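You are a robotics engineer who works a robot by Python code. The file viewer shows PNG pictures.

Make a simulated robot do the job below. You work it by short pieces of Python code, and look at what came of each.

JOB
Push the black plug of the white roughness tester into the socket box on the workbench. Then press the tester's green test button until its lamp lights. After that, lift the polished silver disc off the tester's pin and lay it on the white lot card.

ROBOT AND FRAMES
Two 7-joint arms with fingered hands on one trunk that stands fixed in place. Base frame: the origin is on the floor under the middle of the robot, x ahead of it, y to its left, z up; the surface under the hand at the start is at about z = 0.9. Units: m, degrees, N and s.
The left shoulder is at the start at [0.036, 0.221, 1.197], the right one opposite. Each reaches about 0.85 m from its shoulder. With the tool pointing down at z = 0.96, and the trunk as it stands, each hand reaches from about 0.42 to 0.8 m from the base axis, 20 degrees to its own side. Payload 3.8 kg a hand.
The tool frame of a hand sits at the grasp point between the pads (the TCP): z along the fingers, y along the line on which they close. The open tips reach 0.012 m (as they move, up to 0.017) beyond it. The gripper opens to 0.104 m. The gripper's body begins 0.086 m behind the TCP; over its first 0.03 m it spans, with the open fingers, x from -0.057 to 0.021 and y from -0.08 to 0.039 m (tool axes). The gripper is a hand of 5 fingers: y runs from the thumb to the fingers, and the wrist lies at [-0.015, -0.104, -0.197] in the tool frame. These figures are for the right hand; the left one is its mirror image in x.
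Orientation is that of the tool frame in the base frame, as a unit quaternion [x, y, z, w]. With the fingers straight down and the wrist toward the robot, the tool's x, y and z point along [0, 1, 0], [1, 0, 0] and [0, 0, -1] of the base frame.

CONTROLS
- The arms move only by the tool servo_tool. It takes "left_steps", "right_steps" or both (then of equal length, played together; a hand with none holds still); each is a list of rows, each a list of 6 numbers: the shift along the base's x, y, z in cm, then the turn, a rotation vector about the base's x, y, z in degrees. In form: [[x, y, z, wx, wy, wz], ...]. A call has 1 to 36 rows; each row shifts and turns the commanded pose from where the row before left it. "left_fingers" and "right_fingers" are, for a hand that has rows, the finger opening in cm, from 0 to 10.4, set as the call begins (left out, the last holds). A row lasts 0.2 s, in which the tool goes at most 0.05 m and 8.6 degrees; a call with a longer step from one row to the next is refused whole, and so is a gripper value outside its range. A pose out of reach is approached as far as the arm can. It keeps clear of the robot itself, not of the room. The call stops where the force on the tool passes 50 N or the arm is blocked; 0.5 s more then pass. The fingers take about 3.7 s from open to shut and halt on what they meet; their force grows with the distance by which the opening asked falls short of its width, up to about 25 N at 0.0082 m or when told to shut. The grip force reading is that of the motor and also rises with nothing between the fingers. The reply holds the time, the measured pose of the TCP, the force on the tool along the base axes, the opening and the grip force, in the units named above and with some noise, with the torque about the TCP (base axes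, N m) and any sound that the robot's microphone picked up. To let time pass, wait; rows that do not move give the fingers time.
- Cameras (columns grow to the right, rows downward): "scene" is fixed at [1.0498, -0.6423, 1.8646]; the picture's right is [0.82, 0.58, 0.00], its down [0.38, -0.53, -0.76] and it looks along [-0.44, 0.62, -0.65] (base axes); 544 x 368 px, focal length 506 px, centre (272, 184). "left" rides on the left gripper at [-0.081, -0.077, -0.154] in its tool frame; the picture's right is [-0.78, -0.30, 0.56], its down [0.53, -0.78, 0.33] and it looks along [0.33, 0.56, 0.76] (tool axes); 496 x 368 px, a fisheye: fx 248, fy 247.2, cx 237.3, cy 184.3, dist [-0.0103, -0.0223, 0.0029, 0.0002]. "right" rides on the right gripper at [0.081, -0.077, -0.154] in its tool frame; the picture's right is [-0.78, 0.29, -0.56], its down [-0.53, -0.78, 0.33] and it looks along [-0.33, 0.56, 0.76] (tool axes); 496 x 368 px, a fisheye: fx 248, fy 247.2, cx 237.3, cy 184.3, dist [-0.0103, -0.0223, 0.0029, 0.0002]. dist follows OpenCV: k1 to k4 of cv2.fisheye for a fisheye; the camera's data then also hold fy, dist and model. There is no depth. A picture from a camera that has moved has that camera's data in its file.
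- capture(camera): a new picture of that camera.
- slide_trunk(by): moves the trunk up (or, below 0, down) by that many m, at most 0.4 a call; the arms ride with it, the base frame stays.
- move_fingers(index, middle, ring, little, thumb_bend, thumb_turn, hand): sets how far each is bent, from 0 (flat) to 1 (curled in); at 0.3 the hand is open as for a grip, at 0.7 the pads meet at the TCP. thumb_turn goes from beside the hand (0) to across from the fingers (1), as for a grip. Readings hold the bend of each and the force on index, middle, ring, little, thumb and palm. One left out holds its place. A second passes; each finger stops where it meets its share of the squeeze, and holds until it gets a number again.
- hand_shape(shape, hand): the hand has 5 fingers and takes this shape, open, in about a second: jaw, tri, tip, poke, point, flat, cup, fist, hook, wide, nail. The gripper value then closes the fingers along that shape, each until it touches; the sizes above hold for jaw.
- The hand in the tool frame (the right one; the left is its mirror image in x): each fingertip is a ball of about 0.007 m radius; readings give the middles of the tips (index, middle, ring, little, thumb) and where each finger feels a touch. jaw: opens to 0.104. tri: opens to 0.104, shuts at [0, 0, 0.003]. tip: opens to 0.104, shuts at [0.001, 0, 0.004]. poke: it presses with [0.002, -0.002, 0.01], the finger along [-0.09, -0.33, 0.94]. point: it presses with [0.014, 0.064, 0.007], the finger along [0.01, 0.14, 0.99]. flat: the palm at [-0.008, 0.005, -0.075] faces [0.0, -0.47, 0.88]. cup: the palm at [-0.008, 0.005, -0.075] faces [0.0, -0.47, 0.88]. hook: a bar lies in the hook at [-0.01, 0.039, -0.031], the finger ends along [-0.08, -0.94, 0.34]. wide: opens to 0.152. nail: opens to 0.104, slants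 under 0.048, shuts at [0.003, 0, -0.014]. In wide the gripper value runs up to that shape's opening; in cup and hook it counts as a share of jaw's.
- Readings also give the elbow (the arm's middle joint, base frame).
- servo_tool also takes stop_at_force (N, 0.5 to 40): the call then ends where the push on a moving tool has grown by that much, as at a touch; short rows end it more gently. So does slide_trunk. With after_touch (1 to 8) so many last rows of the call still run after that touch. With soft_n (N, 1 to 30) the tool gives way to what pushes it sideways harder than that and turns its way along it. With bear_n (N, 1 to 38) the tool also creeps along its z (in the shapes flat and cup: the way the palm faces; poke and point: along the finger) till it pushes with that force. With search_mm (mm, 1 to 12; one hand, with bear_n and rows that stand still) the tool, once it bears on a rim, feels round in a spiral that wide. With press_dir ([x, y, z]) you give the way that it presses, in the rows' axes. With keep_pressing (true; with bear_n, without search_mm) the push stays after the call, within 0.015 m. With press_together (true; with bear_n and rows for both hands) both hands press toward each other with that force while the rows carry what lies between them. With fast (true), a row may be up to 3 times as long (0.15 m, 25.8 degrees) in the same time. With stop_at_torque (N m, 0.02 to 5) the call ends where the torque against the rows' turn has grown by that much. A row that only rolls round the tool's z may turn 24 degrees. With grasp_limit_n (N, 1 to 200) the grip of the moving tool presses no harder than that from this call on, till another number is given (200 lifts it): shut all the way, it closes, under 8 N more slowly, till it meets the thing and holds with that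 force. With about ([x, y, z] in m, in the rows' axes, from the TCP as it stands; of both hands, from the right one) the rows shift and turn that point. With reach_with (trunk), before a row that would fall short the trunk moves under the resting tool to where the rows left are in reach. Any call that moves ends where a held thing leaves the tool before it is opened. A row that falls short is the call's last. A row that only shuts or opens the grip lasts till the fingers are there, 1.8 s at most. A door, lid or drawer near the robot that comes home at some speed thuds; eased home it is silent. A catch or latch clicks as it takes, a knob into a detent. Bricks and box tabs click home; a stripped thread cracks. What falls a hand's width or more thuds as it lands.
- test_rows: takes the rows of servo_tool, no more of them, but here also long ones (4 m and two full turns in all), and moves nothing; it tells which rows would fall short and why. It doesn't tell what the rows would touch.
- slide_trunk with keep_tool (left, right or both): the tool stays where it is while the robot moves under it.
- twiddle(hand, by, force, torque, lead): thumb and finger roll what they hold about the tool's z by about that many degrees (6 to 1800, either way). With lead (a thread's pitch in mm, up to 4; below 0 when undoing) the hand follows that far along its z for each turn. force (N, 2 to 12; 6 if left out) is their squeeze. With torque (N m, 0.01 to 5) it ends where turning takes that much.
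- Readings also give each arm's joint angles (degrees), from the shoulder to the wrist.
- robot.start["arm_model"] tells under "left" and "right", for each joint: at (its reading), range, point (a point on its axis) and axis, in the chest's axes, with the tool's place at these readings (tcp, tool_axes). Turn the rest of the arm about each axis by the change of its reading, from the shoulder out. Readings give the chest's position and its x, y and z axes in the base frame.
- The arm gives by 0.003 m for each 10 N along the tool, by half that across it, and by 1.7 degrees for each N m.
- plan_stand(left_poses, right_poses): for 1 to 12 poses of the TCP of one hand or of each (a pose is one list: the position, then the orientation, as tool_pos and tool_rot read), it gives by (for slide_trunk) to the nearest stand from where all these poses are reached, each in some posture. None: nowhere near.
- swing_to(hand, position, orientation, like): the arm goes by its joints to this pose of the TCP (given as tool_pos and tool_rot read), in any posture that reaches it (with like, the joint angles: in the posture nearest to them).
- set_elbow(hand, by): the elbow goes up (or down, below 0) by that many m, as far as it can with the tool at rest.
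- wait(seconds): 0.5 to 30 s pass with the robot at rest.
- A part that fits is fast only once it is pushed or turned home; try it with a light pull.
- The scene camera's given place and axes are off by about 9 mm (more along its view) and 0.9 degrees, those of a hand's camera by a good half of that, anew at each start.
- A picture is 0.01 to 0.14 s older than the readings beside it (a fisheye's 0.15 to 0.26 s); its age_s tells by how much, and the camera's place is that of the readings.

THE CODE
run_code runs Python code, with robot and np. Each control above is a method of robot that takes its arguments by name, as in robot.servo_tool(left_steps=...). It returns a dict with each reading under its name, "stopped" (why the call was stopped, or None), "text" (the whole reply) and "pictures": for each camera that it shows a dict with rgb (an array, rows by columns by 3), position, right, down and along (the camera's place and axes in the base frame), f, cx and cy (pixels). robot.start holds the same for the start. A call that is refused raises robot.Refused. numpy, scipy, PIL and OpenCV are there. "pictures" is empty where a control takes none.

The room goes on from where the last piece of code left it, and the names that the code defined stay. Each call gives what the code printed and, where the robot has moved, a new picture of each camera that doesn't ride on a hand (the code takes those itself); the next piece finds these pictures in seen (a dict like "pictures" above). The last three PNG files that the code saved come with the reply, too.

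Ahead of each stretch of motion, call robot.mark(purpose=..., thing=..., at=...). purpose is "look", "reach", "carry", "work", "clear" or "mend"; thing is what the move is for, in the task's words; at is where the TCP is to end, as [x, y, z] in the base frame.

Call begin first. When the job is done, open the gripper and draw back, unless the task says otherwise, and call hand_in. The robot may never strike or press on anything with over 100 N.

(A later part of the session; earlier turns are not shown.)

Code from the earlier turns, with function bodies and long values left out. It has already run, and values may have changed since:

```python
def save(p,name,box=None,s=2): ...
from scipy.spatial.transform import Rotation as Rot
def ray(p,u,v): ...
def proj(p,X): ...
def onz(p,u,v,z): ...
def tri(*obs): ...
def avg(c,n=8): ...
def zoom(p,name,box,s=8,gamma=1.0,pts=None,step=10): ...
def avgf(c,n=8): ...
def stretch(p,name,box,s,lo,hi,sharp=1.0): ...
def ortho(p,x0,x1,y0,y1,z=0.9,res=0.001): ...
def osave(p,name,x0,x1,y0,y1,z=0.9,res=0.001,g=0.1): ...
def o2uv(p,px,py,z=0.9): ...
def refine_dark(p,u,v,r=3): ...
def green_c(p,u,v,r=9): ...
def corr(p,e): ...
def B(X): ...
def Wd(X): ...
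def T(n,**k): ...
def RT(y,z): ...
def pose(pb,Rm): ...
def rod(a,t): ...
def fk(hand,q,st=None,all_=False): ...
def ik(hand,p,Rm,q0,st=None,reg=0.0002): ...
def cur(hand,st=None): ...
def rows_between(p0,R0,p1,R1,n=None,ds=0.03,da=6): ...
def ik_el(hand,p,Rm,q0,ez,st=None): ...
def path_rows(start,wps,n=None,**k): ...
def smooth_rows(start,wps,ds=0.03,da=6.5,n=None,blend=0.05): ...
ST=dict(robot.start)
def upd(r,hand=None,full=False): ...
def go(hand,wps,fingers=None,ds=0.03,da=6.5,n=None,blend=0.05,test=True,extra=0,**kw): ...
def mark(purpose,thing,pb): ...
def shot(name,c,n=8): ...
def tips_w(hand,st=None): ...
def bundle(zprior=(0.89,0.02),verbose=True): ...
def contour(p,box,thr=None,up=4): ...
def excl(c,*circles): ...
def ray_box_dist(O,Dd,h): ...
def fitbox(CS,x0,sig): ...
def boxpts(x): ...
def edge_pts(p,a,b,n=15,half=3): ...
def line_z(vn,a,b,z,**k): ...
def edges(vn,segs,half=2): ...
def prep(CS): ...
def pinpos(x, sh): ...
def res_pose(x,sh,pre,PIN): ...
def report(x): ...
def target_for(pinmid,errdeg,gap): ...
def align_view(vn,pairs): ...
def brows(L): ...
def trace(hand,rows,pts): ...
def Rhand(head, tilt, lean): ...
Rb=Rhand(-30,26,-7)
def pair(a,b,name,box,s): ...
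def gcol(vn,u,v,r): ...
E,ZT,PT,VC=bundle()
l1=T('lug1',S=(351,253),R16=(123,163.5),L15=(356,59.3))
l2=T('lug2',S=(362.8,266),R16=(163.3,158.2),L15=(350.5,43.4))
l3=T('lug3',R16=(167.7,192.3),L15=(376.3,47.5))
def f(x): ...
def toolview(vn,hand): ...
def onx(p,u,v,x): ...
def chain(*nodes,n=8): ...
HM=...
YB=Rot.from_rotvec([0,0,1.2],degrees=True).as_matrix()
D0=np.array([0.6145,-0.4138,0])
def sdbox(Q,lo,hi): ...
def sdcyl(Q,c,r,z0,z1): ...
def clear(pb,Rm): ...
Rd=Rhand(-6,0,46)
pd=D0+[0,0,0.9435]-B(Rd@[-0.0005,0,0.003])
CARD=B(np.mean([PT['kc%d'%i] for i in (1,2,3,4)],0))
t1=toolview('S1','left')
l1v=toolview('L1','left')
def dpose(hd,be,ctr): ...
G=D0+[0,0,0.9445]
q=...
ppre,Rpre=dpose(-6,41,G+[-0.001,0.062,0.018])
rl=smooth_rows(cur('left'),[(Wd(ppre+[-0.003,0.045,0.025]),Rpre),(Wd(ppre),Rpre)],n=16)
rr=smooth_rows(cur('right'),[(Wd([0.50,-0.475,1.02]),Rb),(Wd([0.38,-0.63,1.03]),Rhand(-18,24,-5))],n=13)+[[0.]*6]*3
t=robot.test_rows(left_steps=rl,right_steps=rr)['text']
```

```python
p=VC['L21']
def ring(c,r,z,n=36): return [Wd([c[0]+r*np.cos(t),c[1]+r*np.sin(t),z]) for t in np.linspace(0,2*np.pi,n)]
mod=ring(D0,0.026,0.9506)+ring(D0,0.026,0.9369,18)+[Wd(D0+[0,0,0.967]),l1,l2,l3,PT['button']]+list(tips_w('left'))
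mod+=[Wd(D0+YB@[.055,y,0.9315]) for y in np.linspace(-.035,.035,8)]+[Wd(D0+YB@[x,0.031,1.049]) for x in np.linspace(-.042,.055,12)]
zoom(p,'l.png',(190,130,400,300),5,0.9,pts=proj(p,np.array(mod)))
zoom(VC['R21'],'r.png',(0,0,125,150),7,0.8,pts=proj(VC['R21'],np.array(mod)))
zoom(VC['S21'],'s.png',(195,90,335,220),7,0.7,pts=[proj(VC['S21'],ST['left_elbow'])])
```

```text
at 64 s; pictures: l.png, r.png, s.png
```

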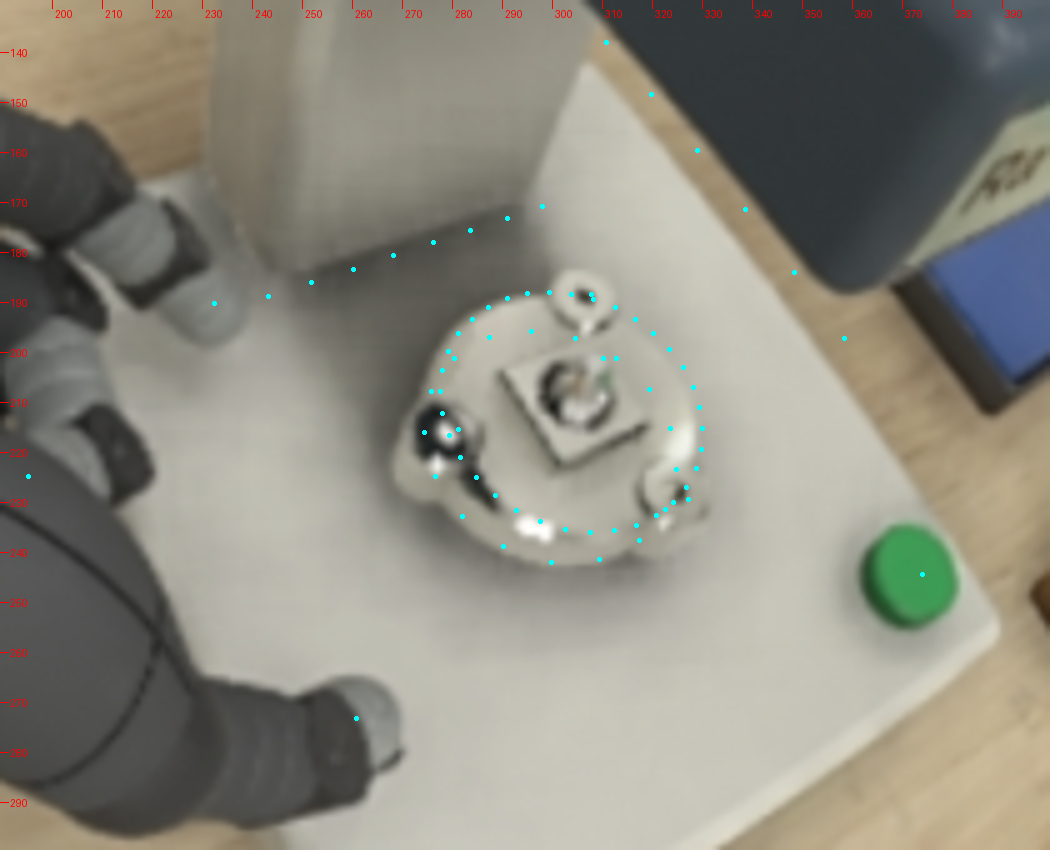

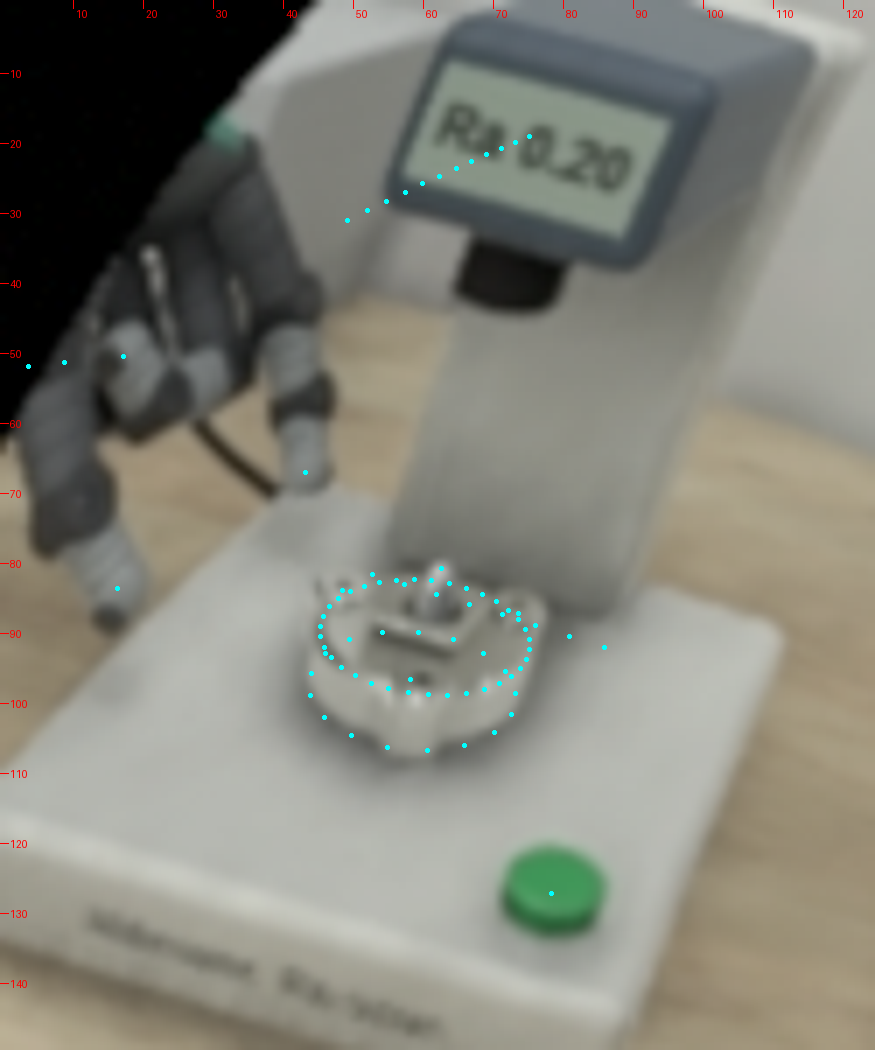

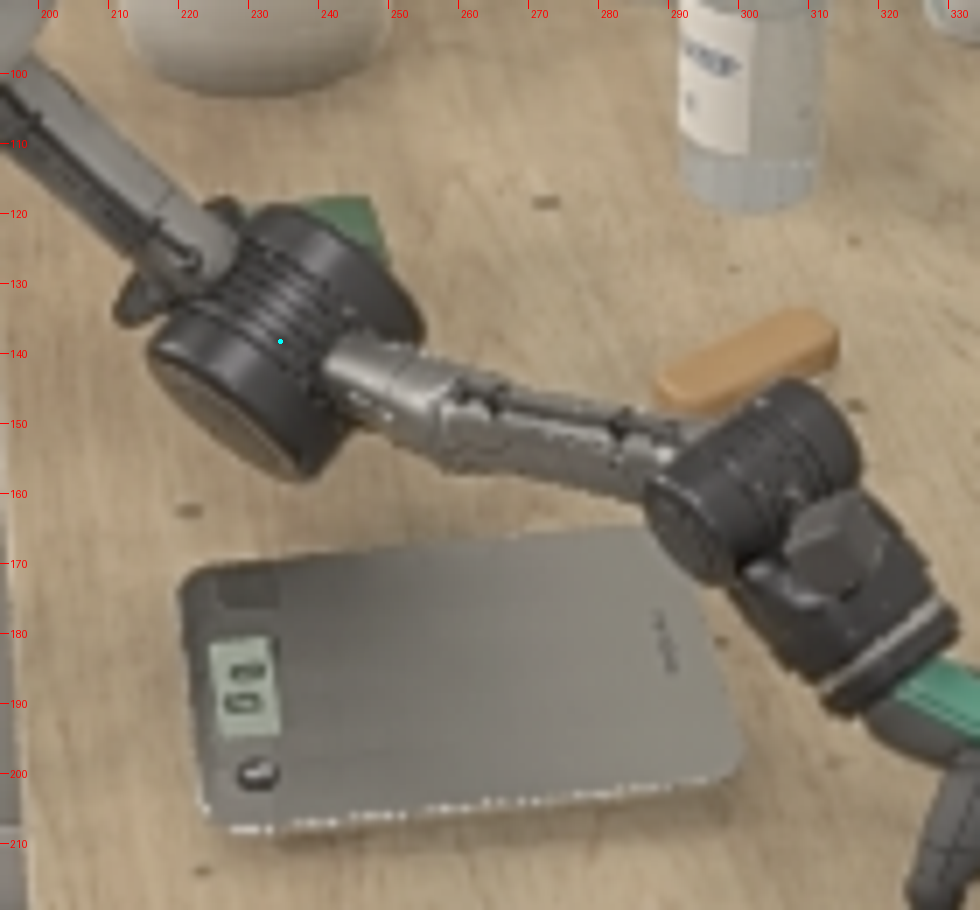

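```python
G=np.array([0.6147,-0.4127,0.9445])
pg,Rd=dpose(-7,40,G)
mark('reach','polished silver disc',pg)
upd(robot.set_elbow(hand='left',by=0.07),'left')
go('left',[(pg+[-0.0005,0.02,0.011],Rd),(pg,Rd)],ds=0.012,stop_at_force=5,blend=0.08)
p=shot('L22','left',10); shot('R22','right',10); print(B(tips_w('left')),pg)
mod=ring(D0,0.026,0.9506)+[Wd(D0+[0,0,0.967])]+list(tips_w('left')[[0,4]])
zoom(p,'l.png',(170,140,320,305),6,0.8,pts=proj(p,np.array(mod)))
zoom(VC['R22'],'r.png',(0,0,125,150),7,0.8,pts=proj(VC['R22'],np.array(mod[-3:])))
```

```text
t 64.8 stopped: None chest [-0.0031, -0.0008, 1.2003]
 pos(b) [ 0.6147 -0.3487  0.9639] y(b) [ 0.995 -0.104 -0.   ] z(b) [-0.069 -0.653 -0.755] F(b) [-0.5 -0.1  0.2] T(b) [-0.01 -0.04  0.  ]
 grip 0.0637 0.0 ff [0.0, 0.0, 0.0, 0.1, 0.1, 0.1] bend [0.45, 0.93, 0.95, 0.96, 0.45, 1.0]
 tips [[-0.0005, 0.0388, 0.0044], [0.0086, -0.0036, -0.0471], [0.0247, -0.0068, -0.0555], [0.0356, -0.0082, -0.0612], [0.0002, -0.0389, 0.0024]]
 q [56.2, 38.5, -49.5, 87.6, 29.1, -56.4, 93.7] elbow(b) [0.4374 0.1137 1.0584]
t 68.0 stopped: None chest [-0.0038, -0.0012, 1.2011]
  left_touch [[-0.0035, 0.0522, -0.0385], None, None, None, [0.0052, -0.0431, 0.0104]]
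  left joints allow a turn about the tool's z of [40.0, -60.0]
 pos(b) [ 0.6131 -0.4098  0.9467] y(b) [ 0.992 -0.124  0.005] z(b) [-0.075 -0.634 -0.77 ] F(b) [-0.6  0.7  1.6] T(b) [0.03 0.03 0.03]
 grip 0.0637 0.1 ff [0.8, 0.0, 0.0, 0.1, 0.9, 0.1] bend [0.46, 0.93, 0.95, 0.96, 0.45, 1.0]
 tips [[-0.0002, 0.0385, 0.0033], [0.0086, -0.0036, -0.0471], [0.0247, -0.0068, -0.0555], [0.0356, -0.0082, -0.0612], [-0.001, -0.0385, 0.003]]
 q [61.9, 26.8, -53.4, 71.5, 26.8, -52.5, 91.0] elbow(b) [0.4244 0.0535 1.0628]
[[ 0.651  -0.4168  0.9445]
 [ 0.6139 -0.3729  0.9774]
 [ 0.613  -0.3549  0.9736]
 [ 0.6131 -0.3428  0.971 ]
 [ 0.5746 -0.4077  0.9448]] [ 0.615  -0.4104  0.9465]
at 68 s; pictures: scene, l.png, r.png
```

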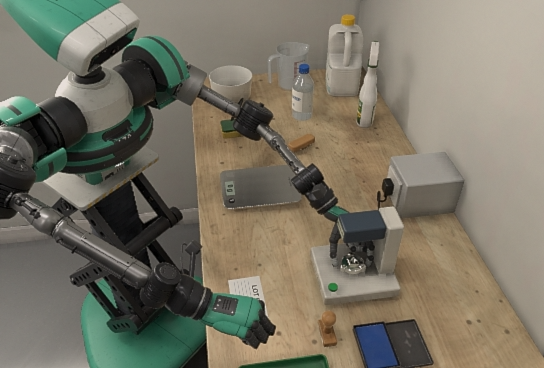

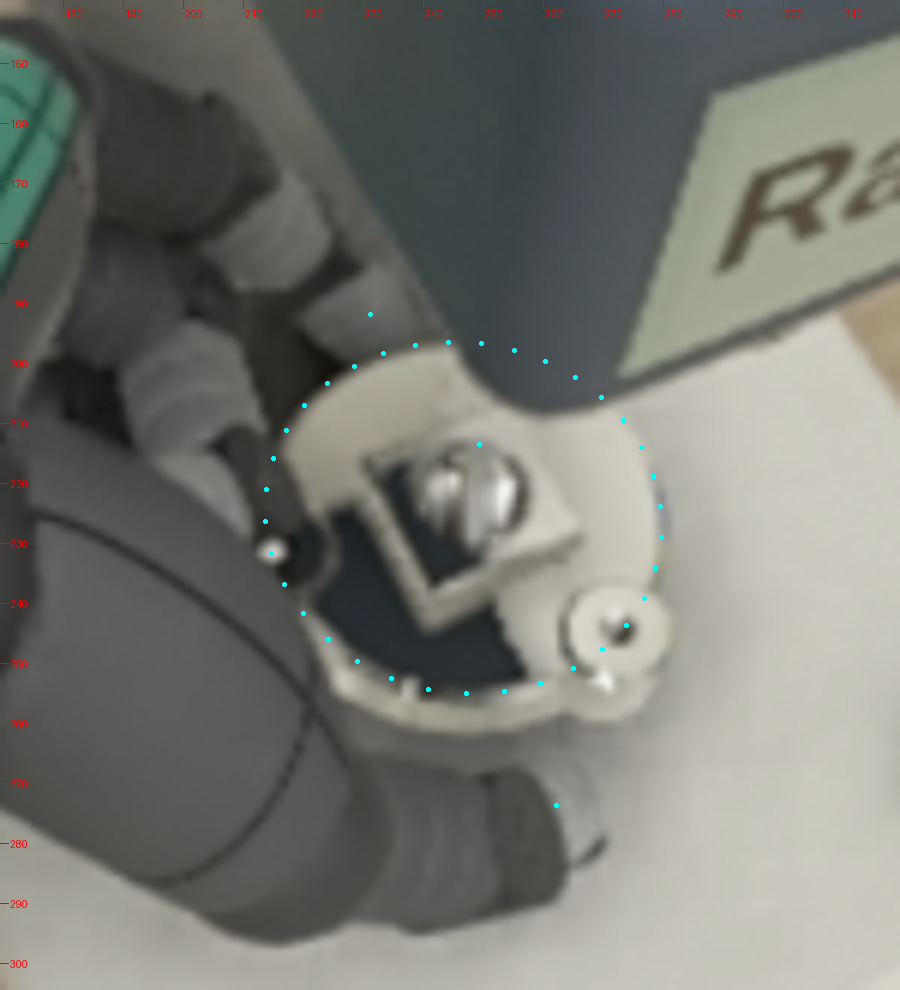

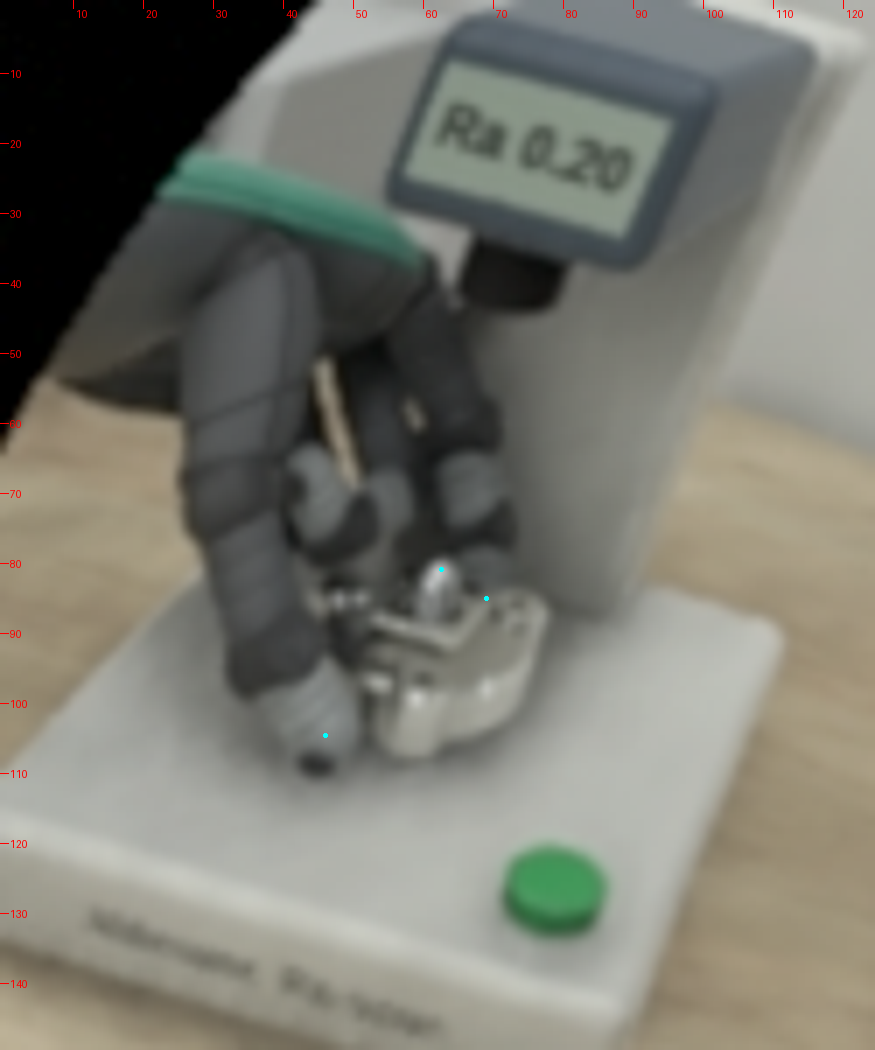

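```python
mark('reach','polished silver disc',pg+[-0.001,0,0.001])
upd(robot.servo_tool(left_steps=brows([[0,-0.3,0.5],[0.3,-0.2,0.2],[0.5,0,0],[0,0,0],[0,0,0],[0,0,0]]),left_fingers=0,grasp_limit_n=18),'left')
print('meanF',B(ST['left_mean force']))
p=shot('L23','left',8); shot('R23','right',8); print(B(tips_w('left')))
zoom(p,'l.png',(170,140,320,305),6,0.8,pts=proj(p,np.array(mod[:-2])))
zoom(VC['R23'],'r.png',(0,0,125,150),7,0.8)
```

```text
t 70.3 stopped: None chest [-0.0039, -0.0012, 1.201]
  left_mean force [-1.1, -0.33, 1.22]
  left_touch [[-0.0002, 0.0254, 0.0041], None, None, None, [-0.001, -0.0275, 0.0039]]
  right_mean force [0.09, -0.18, 0.03]
  left joints allow a turn about the tool's z of [40.0, -60.0]
 pos(b) [ 0.6153 -0.4103  0.9471] y(b) [ 0.992 -0.128  0.003] z(b) [-0.08  -0.635 -0.768] F(b) [-1.6  0.3  1.1] T(b) [0.01 0.06 0.02]
 grip 0.0444 17.3 ff [16.1, 0.0, 0.0, 0.0, 18.4, 0.0] bend [0.52, 1.0, 1.0, 1.0, 0.53, 1.0]
 tips [[0.0, 0.0295, 0.0037], [0.0094, -0.0033, -0.0581], [0.0251, -0.0061, -0.064], [0.0368, -0.0057, -0.07], [-0.0006, -0.032, 0.0032]]
 q [62.1, 26.6, -53.3, 71.1, 27.2, -52.4, 90.7] elbow(b) [0.4244 0.0535 1.0628]
meanF [-1.0251  0.5178  1.22  ]
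[[ 0.6443 -0.4165  0.9443]
 [ 0.6176 -0.3659  0.9857]
 [ 0.6169 -0.3498  0.9802]
 [ 0.6189 -0.3371  0.9773]
 [ 0.5833 -0.4087  0.9449]]
at 70 s; pictures: scene, l.png, r.png
```

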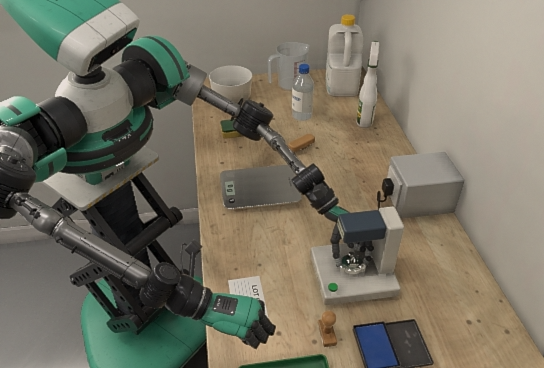

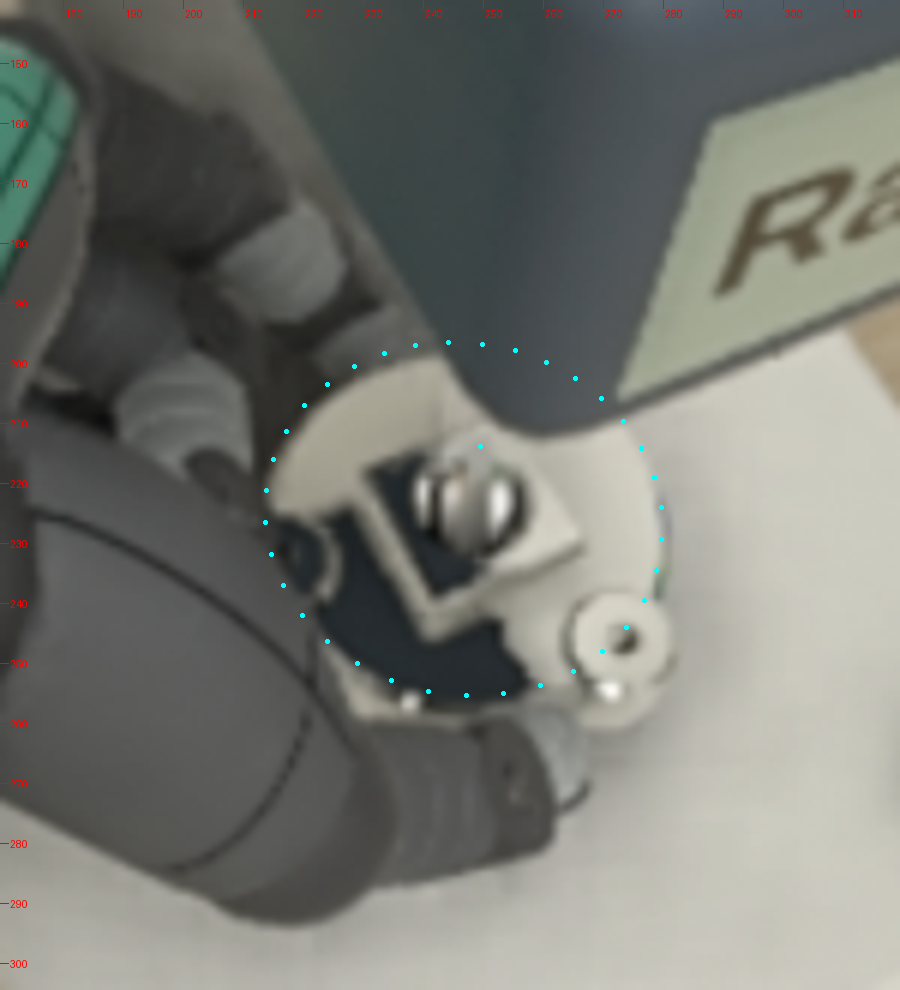

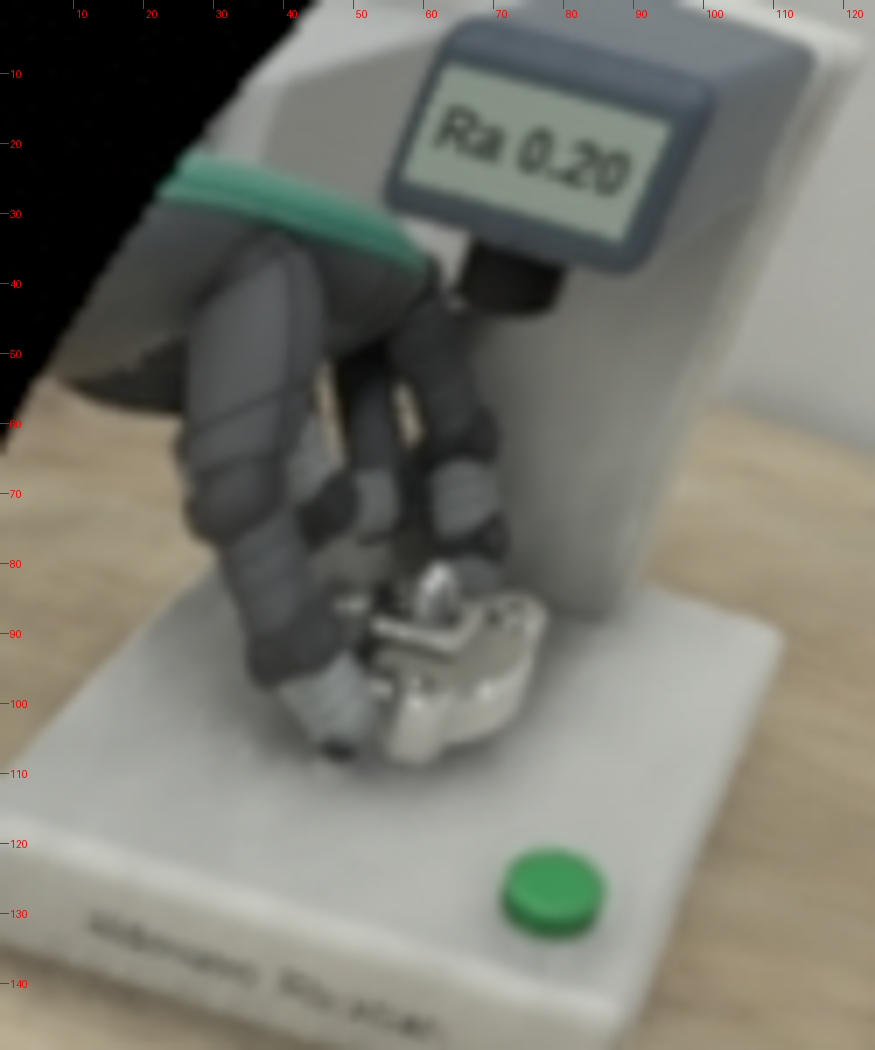

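```python
mark('carry','polished silver disc',[0.615,-0.409,0.984])
ax=-np.array([0.992,-0.128,0])
Lr=[[-0.4,0,2],[-0.2,0,4],[0,0,4],[0,0,4,*(ax*0.5)],[0,0,4,*(ax*0.5)],[0,0,4,*(ax*1)],[0,0.2,4,*(ax*1.3)],[0,0.4,4,*(ax*1.4)],[0,0.6,4,*(ax*1.3)],[0,0.8,3.5,*(ax*0.7)]]+[[0,0,0]]*2
upd(robot.servo_tool(left_steps=brows(Lr),stop_at_force=7),'left')
print('meanF',B(ST['left_mean force']))
p=shot('L24','left',8); shot('R24','right',8); print(B(tips_w('left')))
zoom(p,'l.png',(140,120,320,305),5,0.8)
zoom(VC['R24'],'r.png',(0,0,125,150),7,0.8)
```

```text
t 73.2 stopped: None chest [-0.0028, -0.0005, 1.2017]
  left_mean force [0.0, -0.18, -2.45]
  left_touch [[0.0005, 0.0261, 0.0038], None, None, None, [-0.0001, -0.0267, 0.0031]]
  right_mean force [-0.06, 0.2, 0.04]
  left joints allow a turn about the tool's z of [40.0, -80.0]
 pos(b) [ 0.6146 -0.4086  0.9856] y(b) [ 0.992 -0.123 -0.004] z(b) [-0.092 -0.722 -0.686] F(b) [ 0.6  0.2 -1.7] T(b) [ 0.04  0.01 -0.02]
 grip 0.0438 18.1 ff [16.7, 0.0, 0.1, 0.1, 16.8, 0.1] bend [0.52, 1.0, 1.0, 1.0, 0.54, 1.0]
 tips [[0.0, 0.0299, 0.0039], [0.009, -0.0027, -0.0591], [0.0244, -0.0051, -0.0651], [0.0368, -0.0057, -0.07], [-0.0004, -0.0327, 0.0028]]
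 q [60.5, 29.3, -49.5, 76.6, 28.0, -50.7, 93.1] elbow(b) [0.427  0.0668 1.0619]
meanF [-0.1239 -0.1306 -2.45  ]
[[ 0.6439 -0.4151  0.9828]
 [ 0.6181 -0.3595  1.0196]
 [ 0.6175 -0.3444  1.0125]
 [ 0.6184 -0.3323  1.0069]
 [ 0.5819 -0.4069  0.9841]]
at 73 s; pictures: scene, l.png, r.png
```

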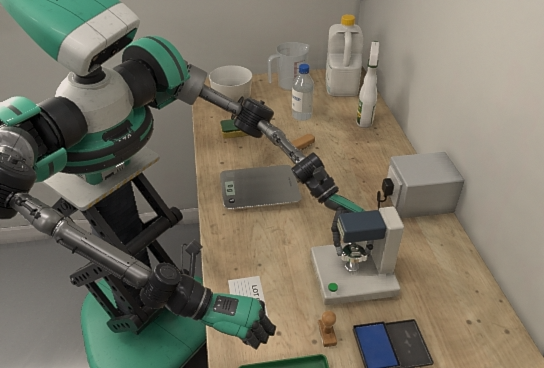

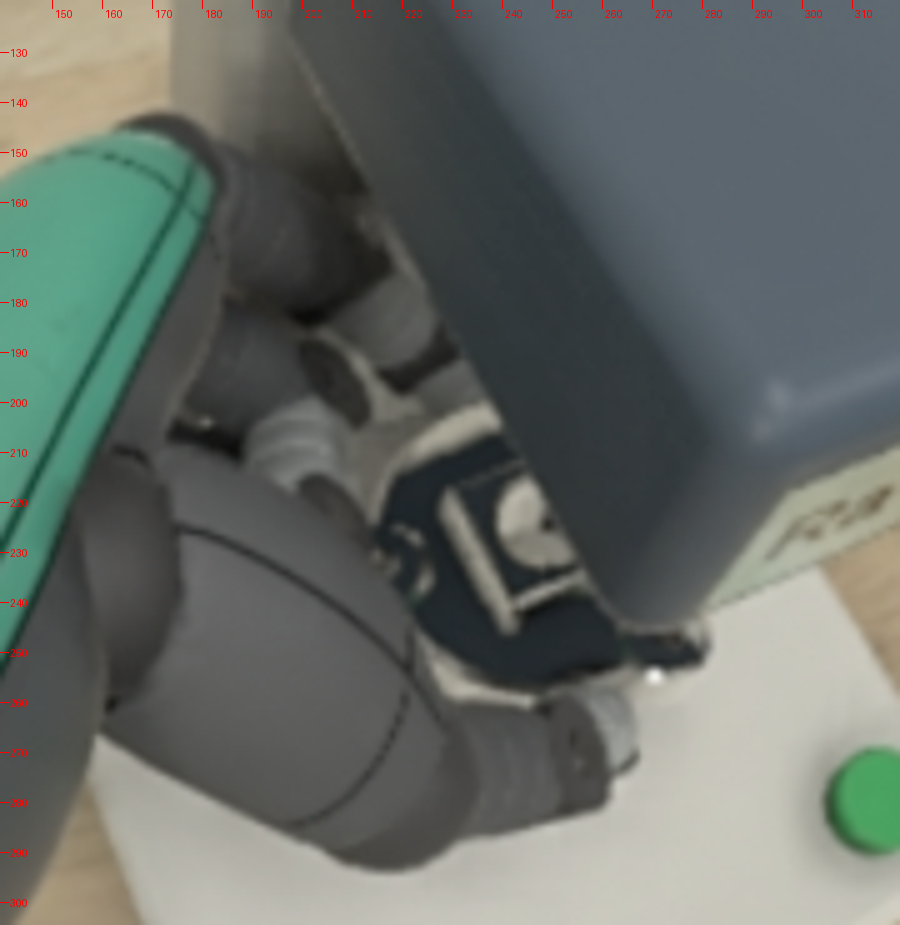

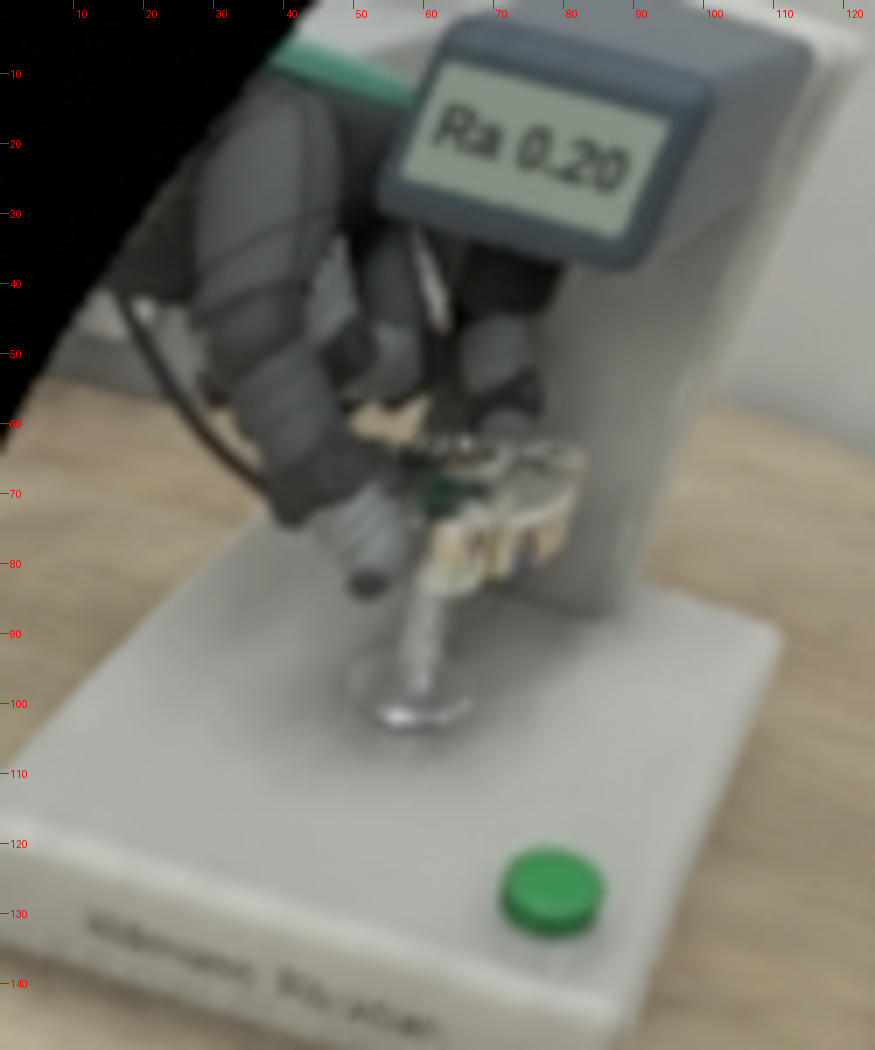

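```python
Rc=Rhand(-30,-1.2,38.7); pcard=CARD+[0,0,0.0085]-B(Rc@[0,-0.001,0.0035])
mark('carry','polished silver disc',pcard)
go('left',[([0.597,-0.380,0.987],Rhand(-7,0,46)),([0.51,-0.385,0.982],Rhand(-12,0,42)),(pcard+[0.025,0.008,0.05],Rc),(pcard+[0,0,0.013],Rc)],ds=0.018,blend=0.04)
p=shot('L25','left',8); shot('R25','right',8); shot('S25','scene',8); print(B(tips_w('left')),pcard)
save(p,'l.png'); zoom(VC['R25'],'r.png',(0,170,150,340),5,0.8); zoom(VC['S25'],'s.png',(190,220,310,340),7,0.8)
```

```text
t 77.4 stopped: None chest [-0.003, 0.0001, 1.1987]
  left_touch [[-0.0008, 0.0261, 0.0039], None, None, None, [-0.0008, -0.0269, 0.0026]]
  left joints allow a turn about the tool's z of [140.0, -120.0]
 pos(b) [ 0.3605 -0.4484  0.9215] y(b) [ 0.859 -0.512 -0.012] z(b) [-0.328 -0.532 -0.781] F(b) [-0.8 -0.5 -2.9] T(b) [-0.01  0.01  0.02]
 grip 0.0442 18.1 ff [16.7, 0.0, 0.1, 0.1, 16.7, 0.1] bend [0.52, 1.0, 1.0, 1.0, 0.54, 1.0]
 tips [[0.0, 0.0299, 0.0039], [0.009, -0.0027, -0.0591], [0.0244, -0.0051, -0.0651], [0.0368, -0.0057, -0.07], [-0.0012, -0.0319, 0.0022]]
 q [54.3, 21.2, -62.1, 94.8, 23.1, -58.9, 92.1] elbow(b) [0.3971 0.04   1.0216]
[[ 0.3849 -0.4658  0.9181]
 [ 0.3811 -0.4095  0.9621]
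 [ 0.3871 -0.3947  0.9572]
 [ 0.3931 -0.3835  0.9532]
 [ 0.332  -0.4341  0.9209]] [ 0.3608 -0.4492  0.9095]
at 77 s; pictures: scene, l.png, r.png, s.png
```

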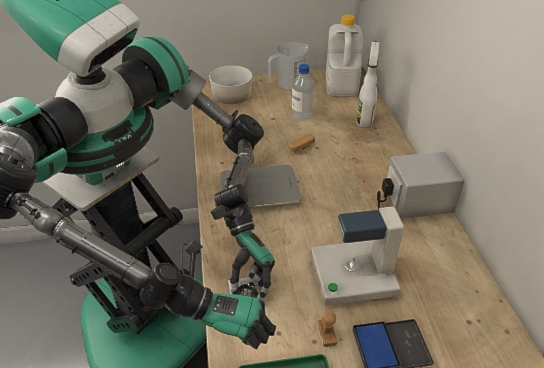

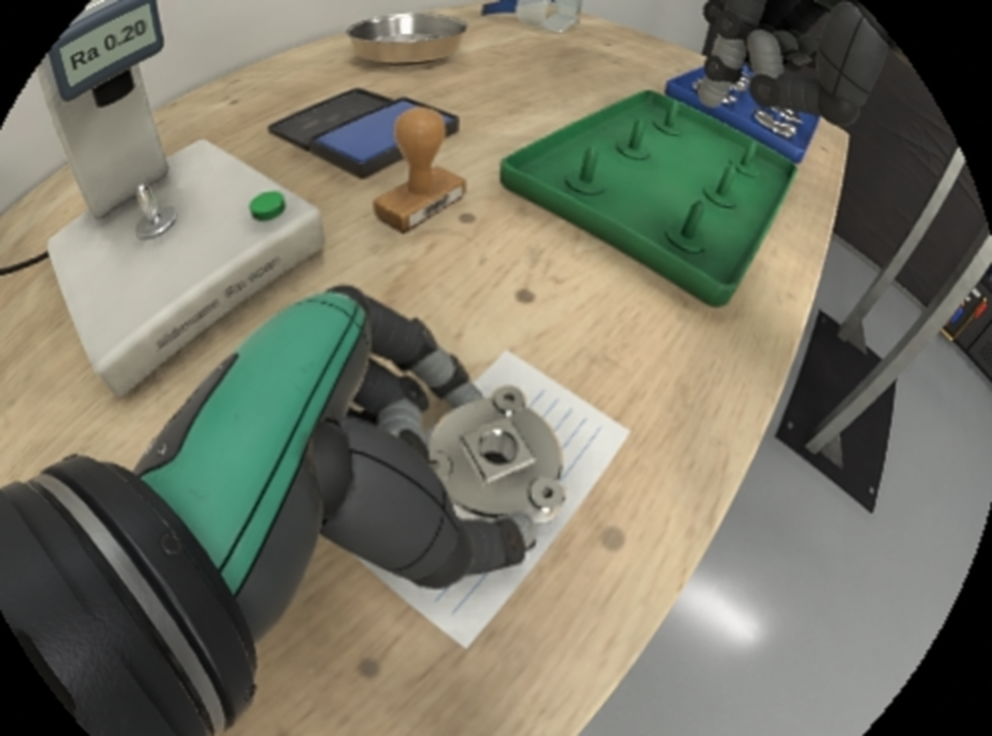

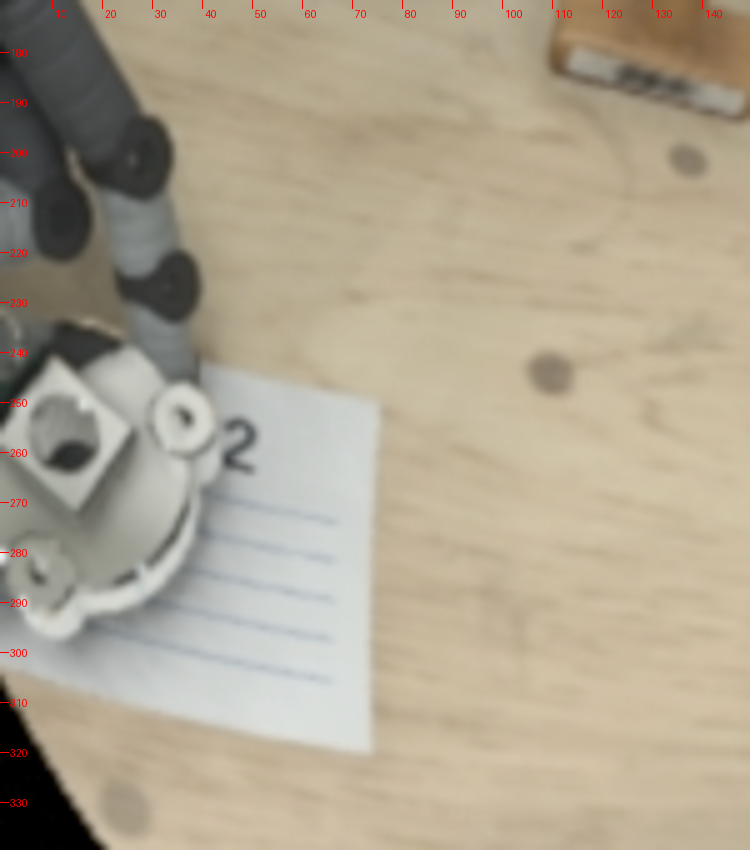

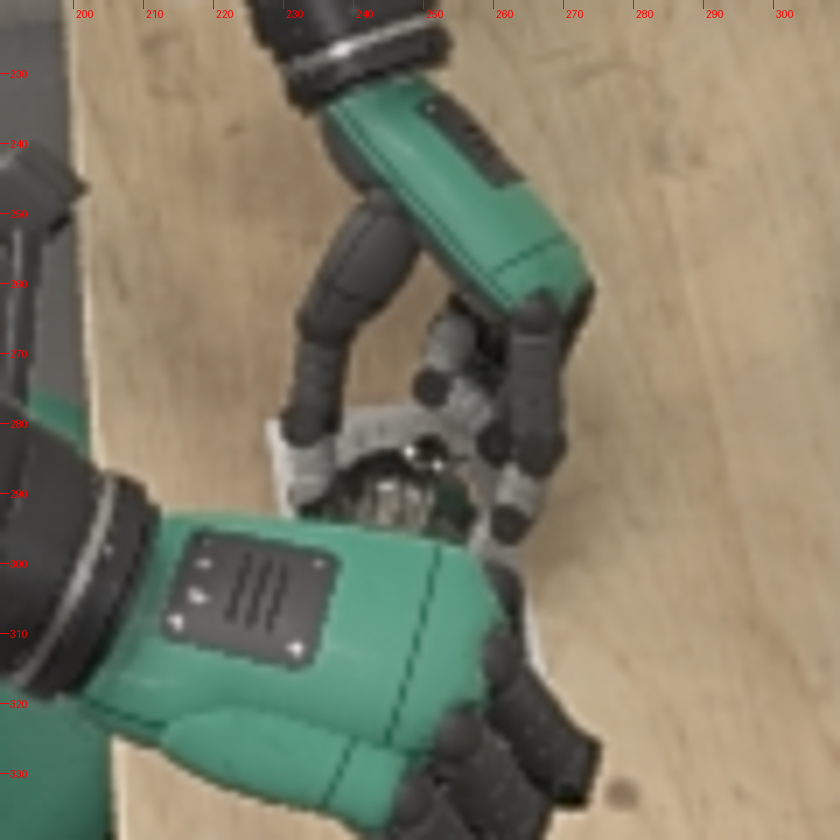

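```python
mark('carry','polished silver disc',pcard)
upd(robot.servo_tool(left_steps=brows([[0,0,-3],[0,0,-3],[0,0,-2],[0,0,-2]]+[[0,0,-1]]*8),stop_at_force=3),'left')
p=shot('L26','left',6); shot('R26','right',6); print(B(tips_w('left')))
zoom(p,'l.png',(160,140,330,330),5,0.8); zoom(VC['R26'],'r.png',(0,170,150,340),5,0.8)
```

```text
t 79.1 stopped: stopped in row 6 (left hand): the force on the tool changed by as much as was asked; the commanded pose now lies on the row's line, as far along as the tool got chest [-0.0033, 0.0001, 1.1987]
  left_touch [[0.0006, 0.0259, 0.0044], None, None, None, [-0.0011, -0.0259, 0.0035]]
  left joints allow a turn about the tool's z of [140.0, -120.0]
  stopped in row 6 (left hand) the force on the tool changed by as much as was asked; the commanded pose now lies on the row's line, as far along as the tool got
 pos(b) [ 0.361  -0.4494  0.9138] y(b) [ 0.859 -0.512 -0.01 ] z(b) [-0.327 -0.533 -0.78 ] F(b) [-0.7 -0.  -1.7] T(b) [-0.01 -0.01 -0.01]
 grip 0.044 17.5 ff [18.3, 0.0, 0.0, 0.0, 16.8, 0.0] bend [0.52, 1.0, 1.0, 1.0, 0.54, 1.0]
 tips [[0.0001, 0.0292, 0.0038], [0.009, -0.0027, -0.0591], [0.0244, -0.0051, -0.0651], [0.0368, -0.0057, -0.07], [-0.0012, -0.0319, 0.0022]]
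 q [53.5, 21.1, -62.2, 94.1, 22.2, -57.9, 92.2] elbow(b) [0.3942 0.0435 1.0202]
[[ 0.3849 -0.4663  0.9105]
 [ 0.3816 -0.4104  0.9543]
 [ 0.3875 -0.3956  0.9494]
 [ 0.3935 -0.3844  0.9454]
 [ 0.3324 -0.4351  0.9132]]
at 79 s; pictures: scene, l.png, r.png
```

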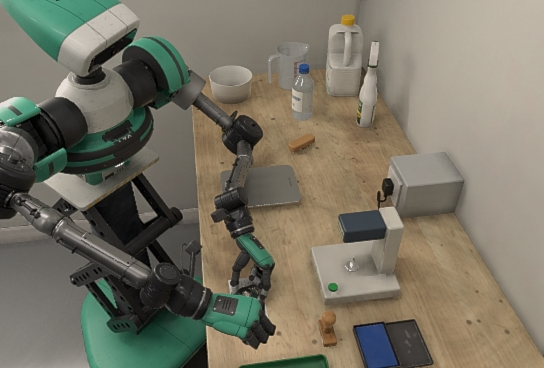

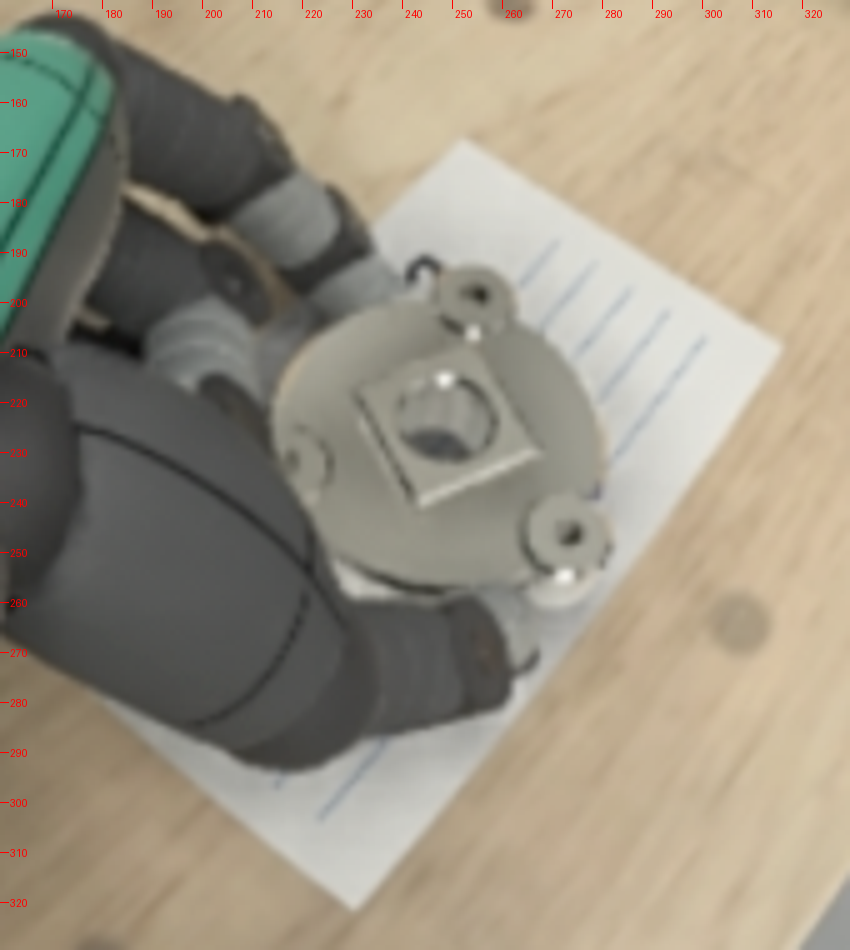

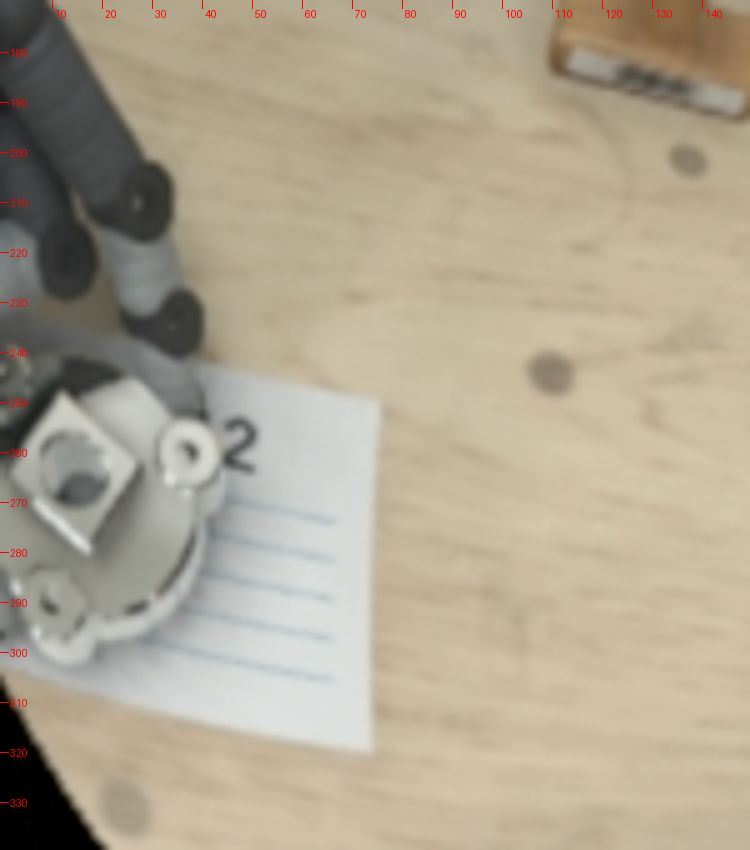

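```python
mark('clear','polished silver disc',[0.41,-0.33,1.04])
upd(robot.servo_tool(left_steps=brows([[0,0,-1.2],[0,0,0],[0,0,0],[0,0,0.6],[0,0,0.6],[0,0,0]]),left_fingers=7.2),'left')
if max(ST['left_finger forces'])<2 and ST['left_grip_width']>0.062:
    p0=B(cur('left')[0])
    go('left',[(p0+[0.002,0.004,0.045],Rc),([0.41,-0.33,1.04],Rc)],fingers=10.0,ds=0.02)
p=shot('L27','left',8); shot('R27','right',8); shot('S27','scene',10)
save(p,'l.png'); save(VC['R27'],'r.png'); pair('S','S27','s.png',(190,0,480,368),1.6)
```

```text
t 80.8 stopped: None chest [-0.0034, 0.0001, 1.1987]
  left joints allow a turn about the tool's z of [140.0, -120.0]
 pos(b) [ 0.3609 -0.4496  0.9141] y(b) [ 0.86  -0.51  -0.011] z(b) [-0.327 -0.534 -0.78 ] F(b) [-0.5 -0.8  0.6] T(b) [-0.01  0.02  0.02]
 grip 0.0696 0.2 ff [0.0, 0.1, 0.0, 0.1, 0.0, 0.0] bend [0.42, 0.93, 0.96, 0.97, 0.43, 0.99]
 tips [[-0.0002, 0.0445, 0.0044], [0.0089, -0.0039, -0.0469], [0.0254, -0.0064, -0.0571], [0.037, -0.0096, -0.0633], [0.0004, -0.0437, 0.004]]
 q [53.5, 21.0, -62.2, 94.0, 22.3, -57.9, 92.1] elbow(b) [0.3899 0.0436 1.0182]
t 83.6 stopped: None chest [-0.0034, 0.0002, 1.1989]
  left joints allow a turn about the tool's z of [50.0, -110.0]
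 pos(b) [ 0.4107 -0.3286  1.0386] y(b) [ 0.857 -0.515 -0.02 ] z(b) [-0.334 -0.527 -0.781] F(b) [-0.   0.6  0.2] T(b) [-0.01 -0.01  0.  ]
 grip 0.0936 0.1 ff [0.0, 0.0, 0.0, 0.0, 0.1, 0.1] bend [0.32, 0.93, 0.95, 0.96, 0.35, 0.98]
 tips [[0.0002, 0.0552, 0.0027], [0.0089, -0.0039, -0.0469], [0.0249, -0.0064, -0.0558], [0.0369, -0.0093, -0.0617], [0.0001, -0.0569, 0.0018]]
 q [55.2, 43.8, -47.6, 119.4, 43.3, -69.8, 86.4] elbow(b) [0.4417 0.1397 1.0651]
at 85 s; pictures: scene, l.png, r.png, s.png
```

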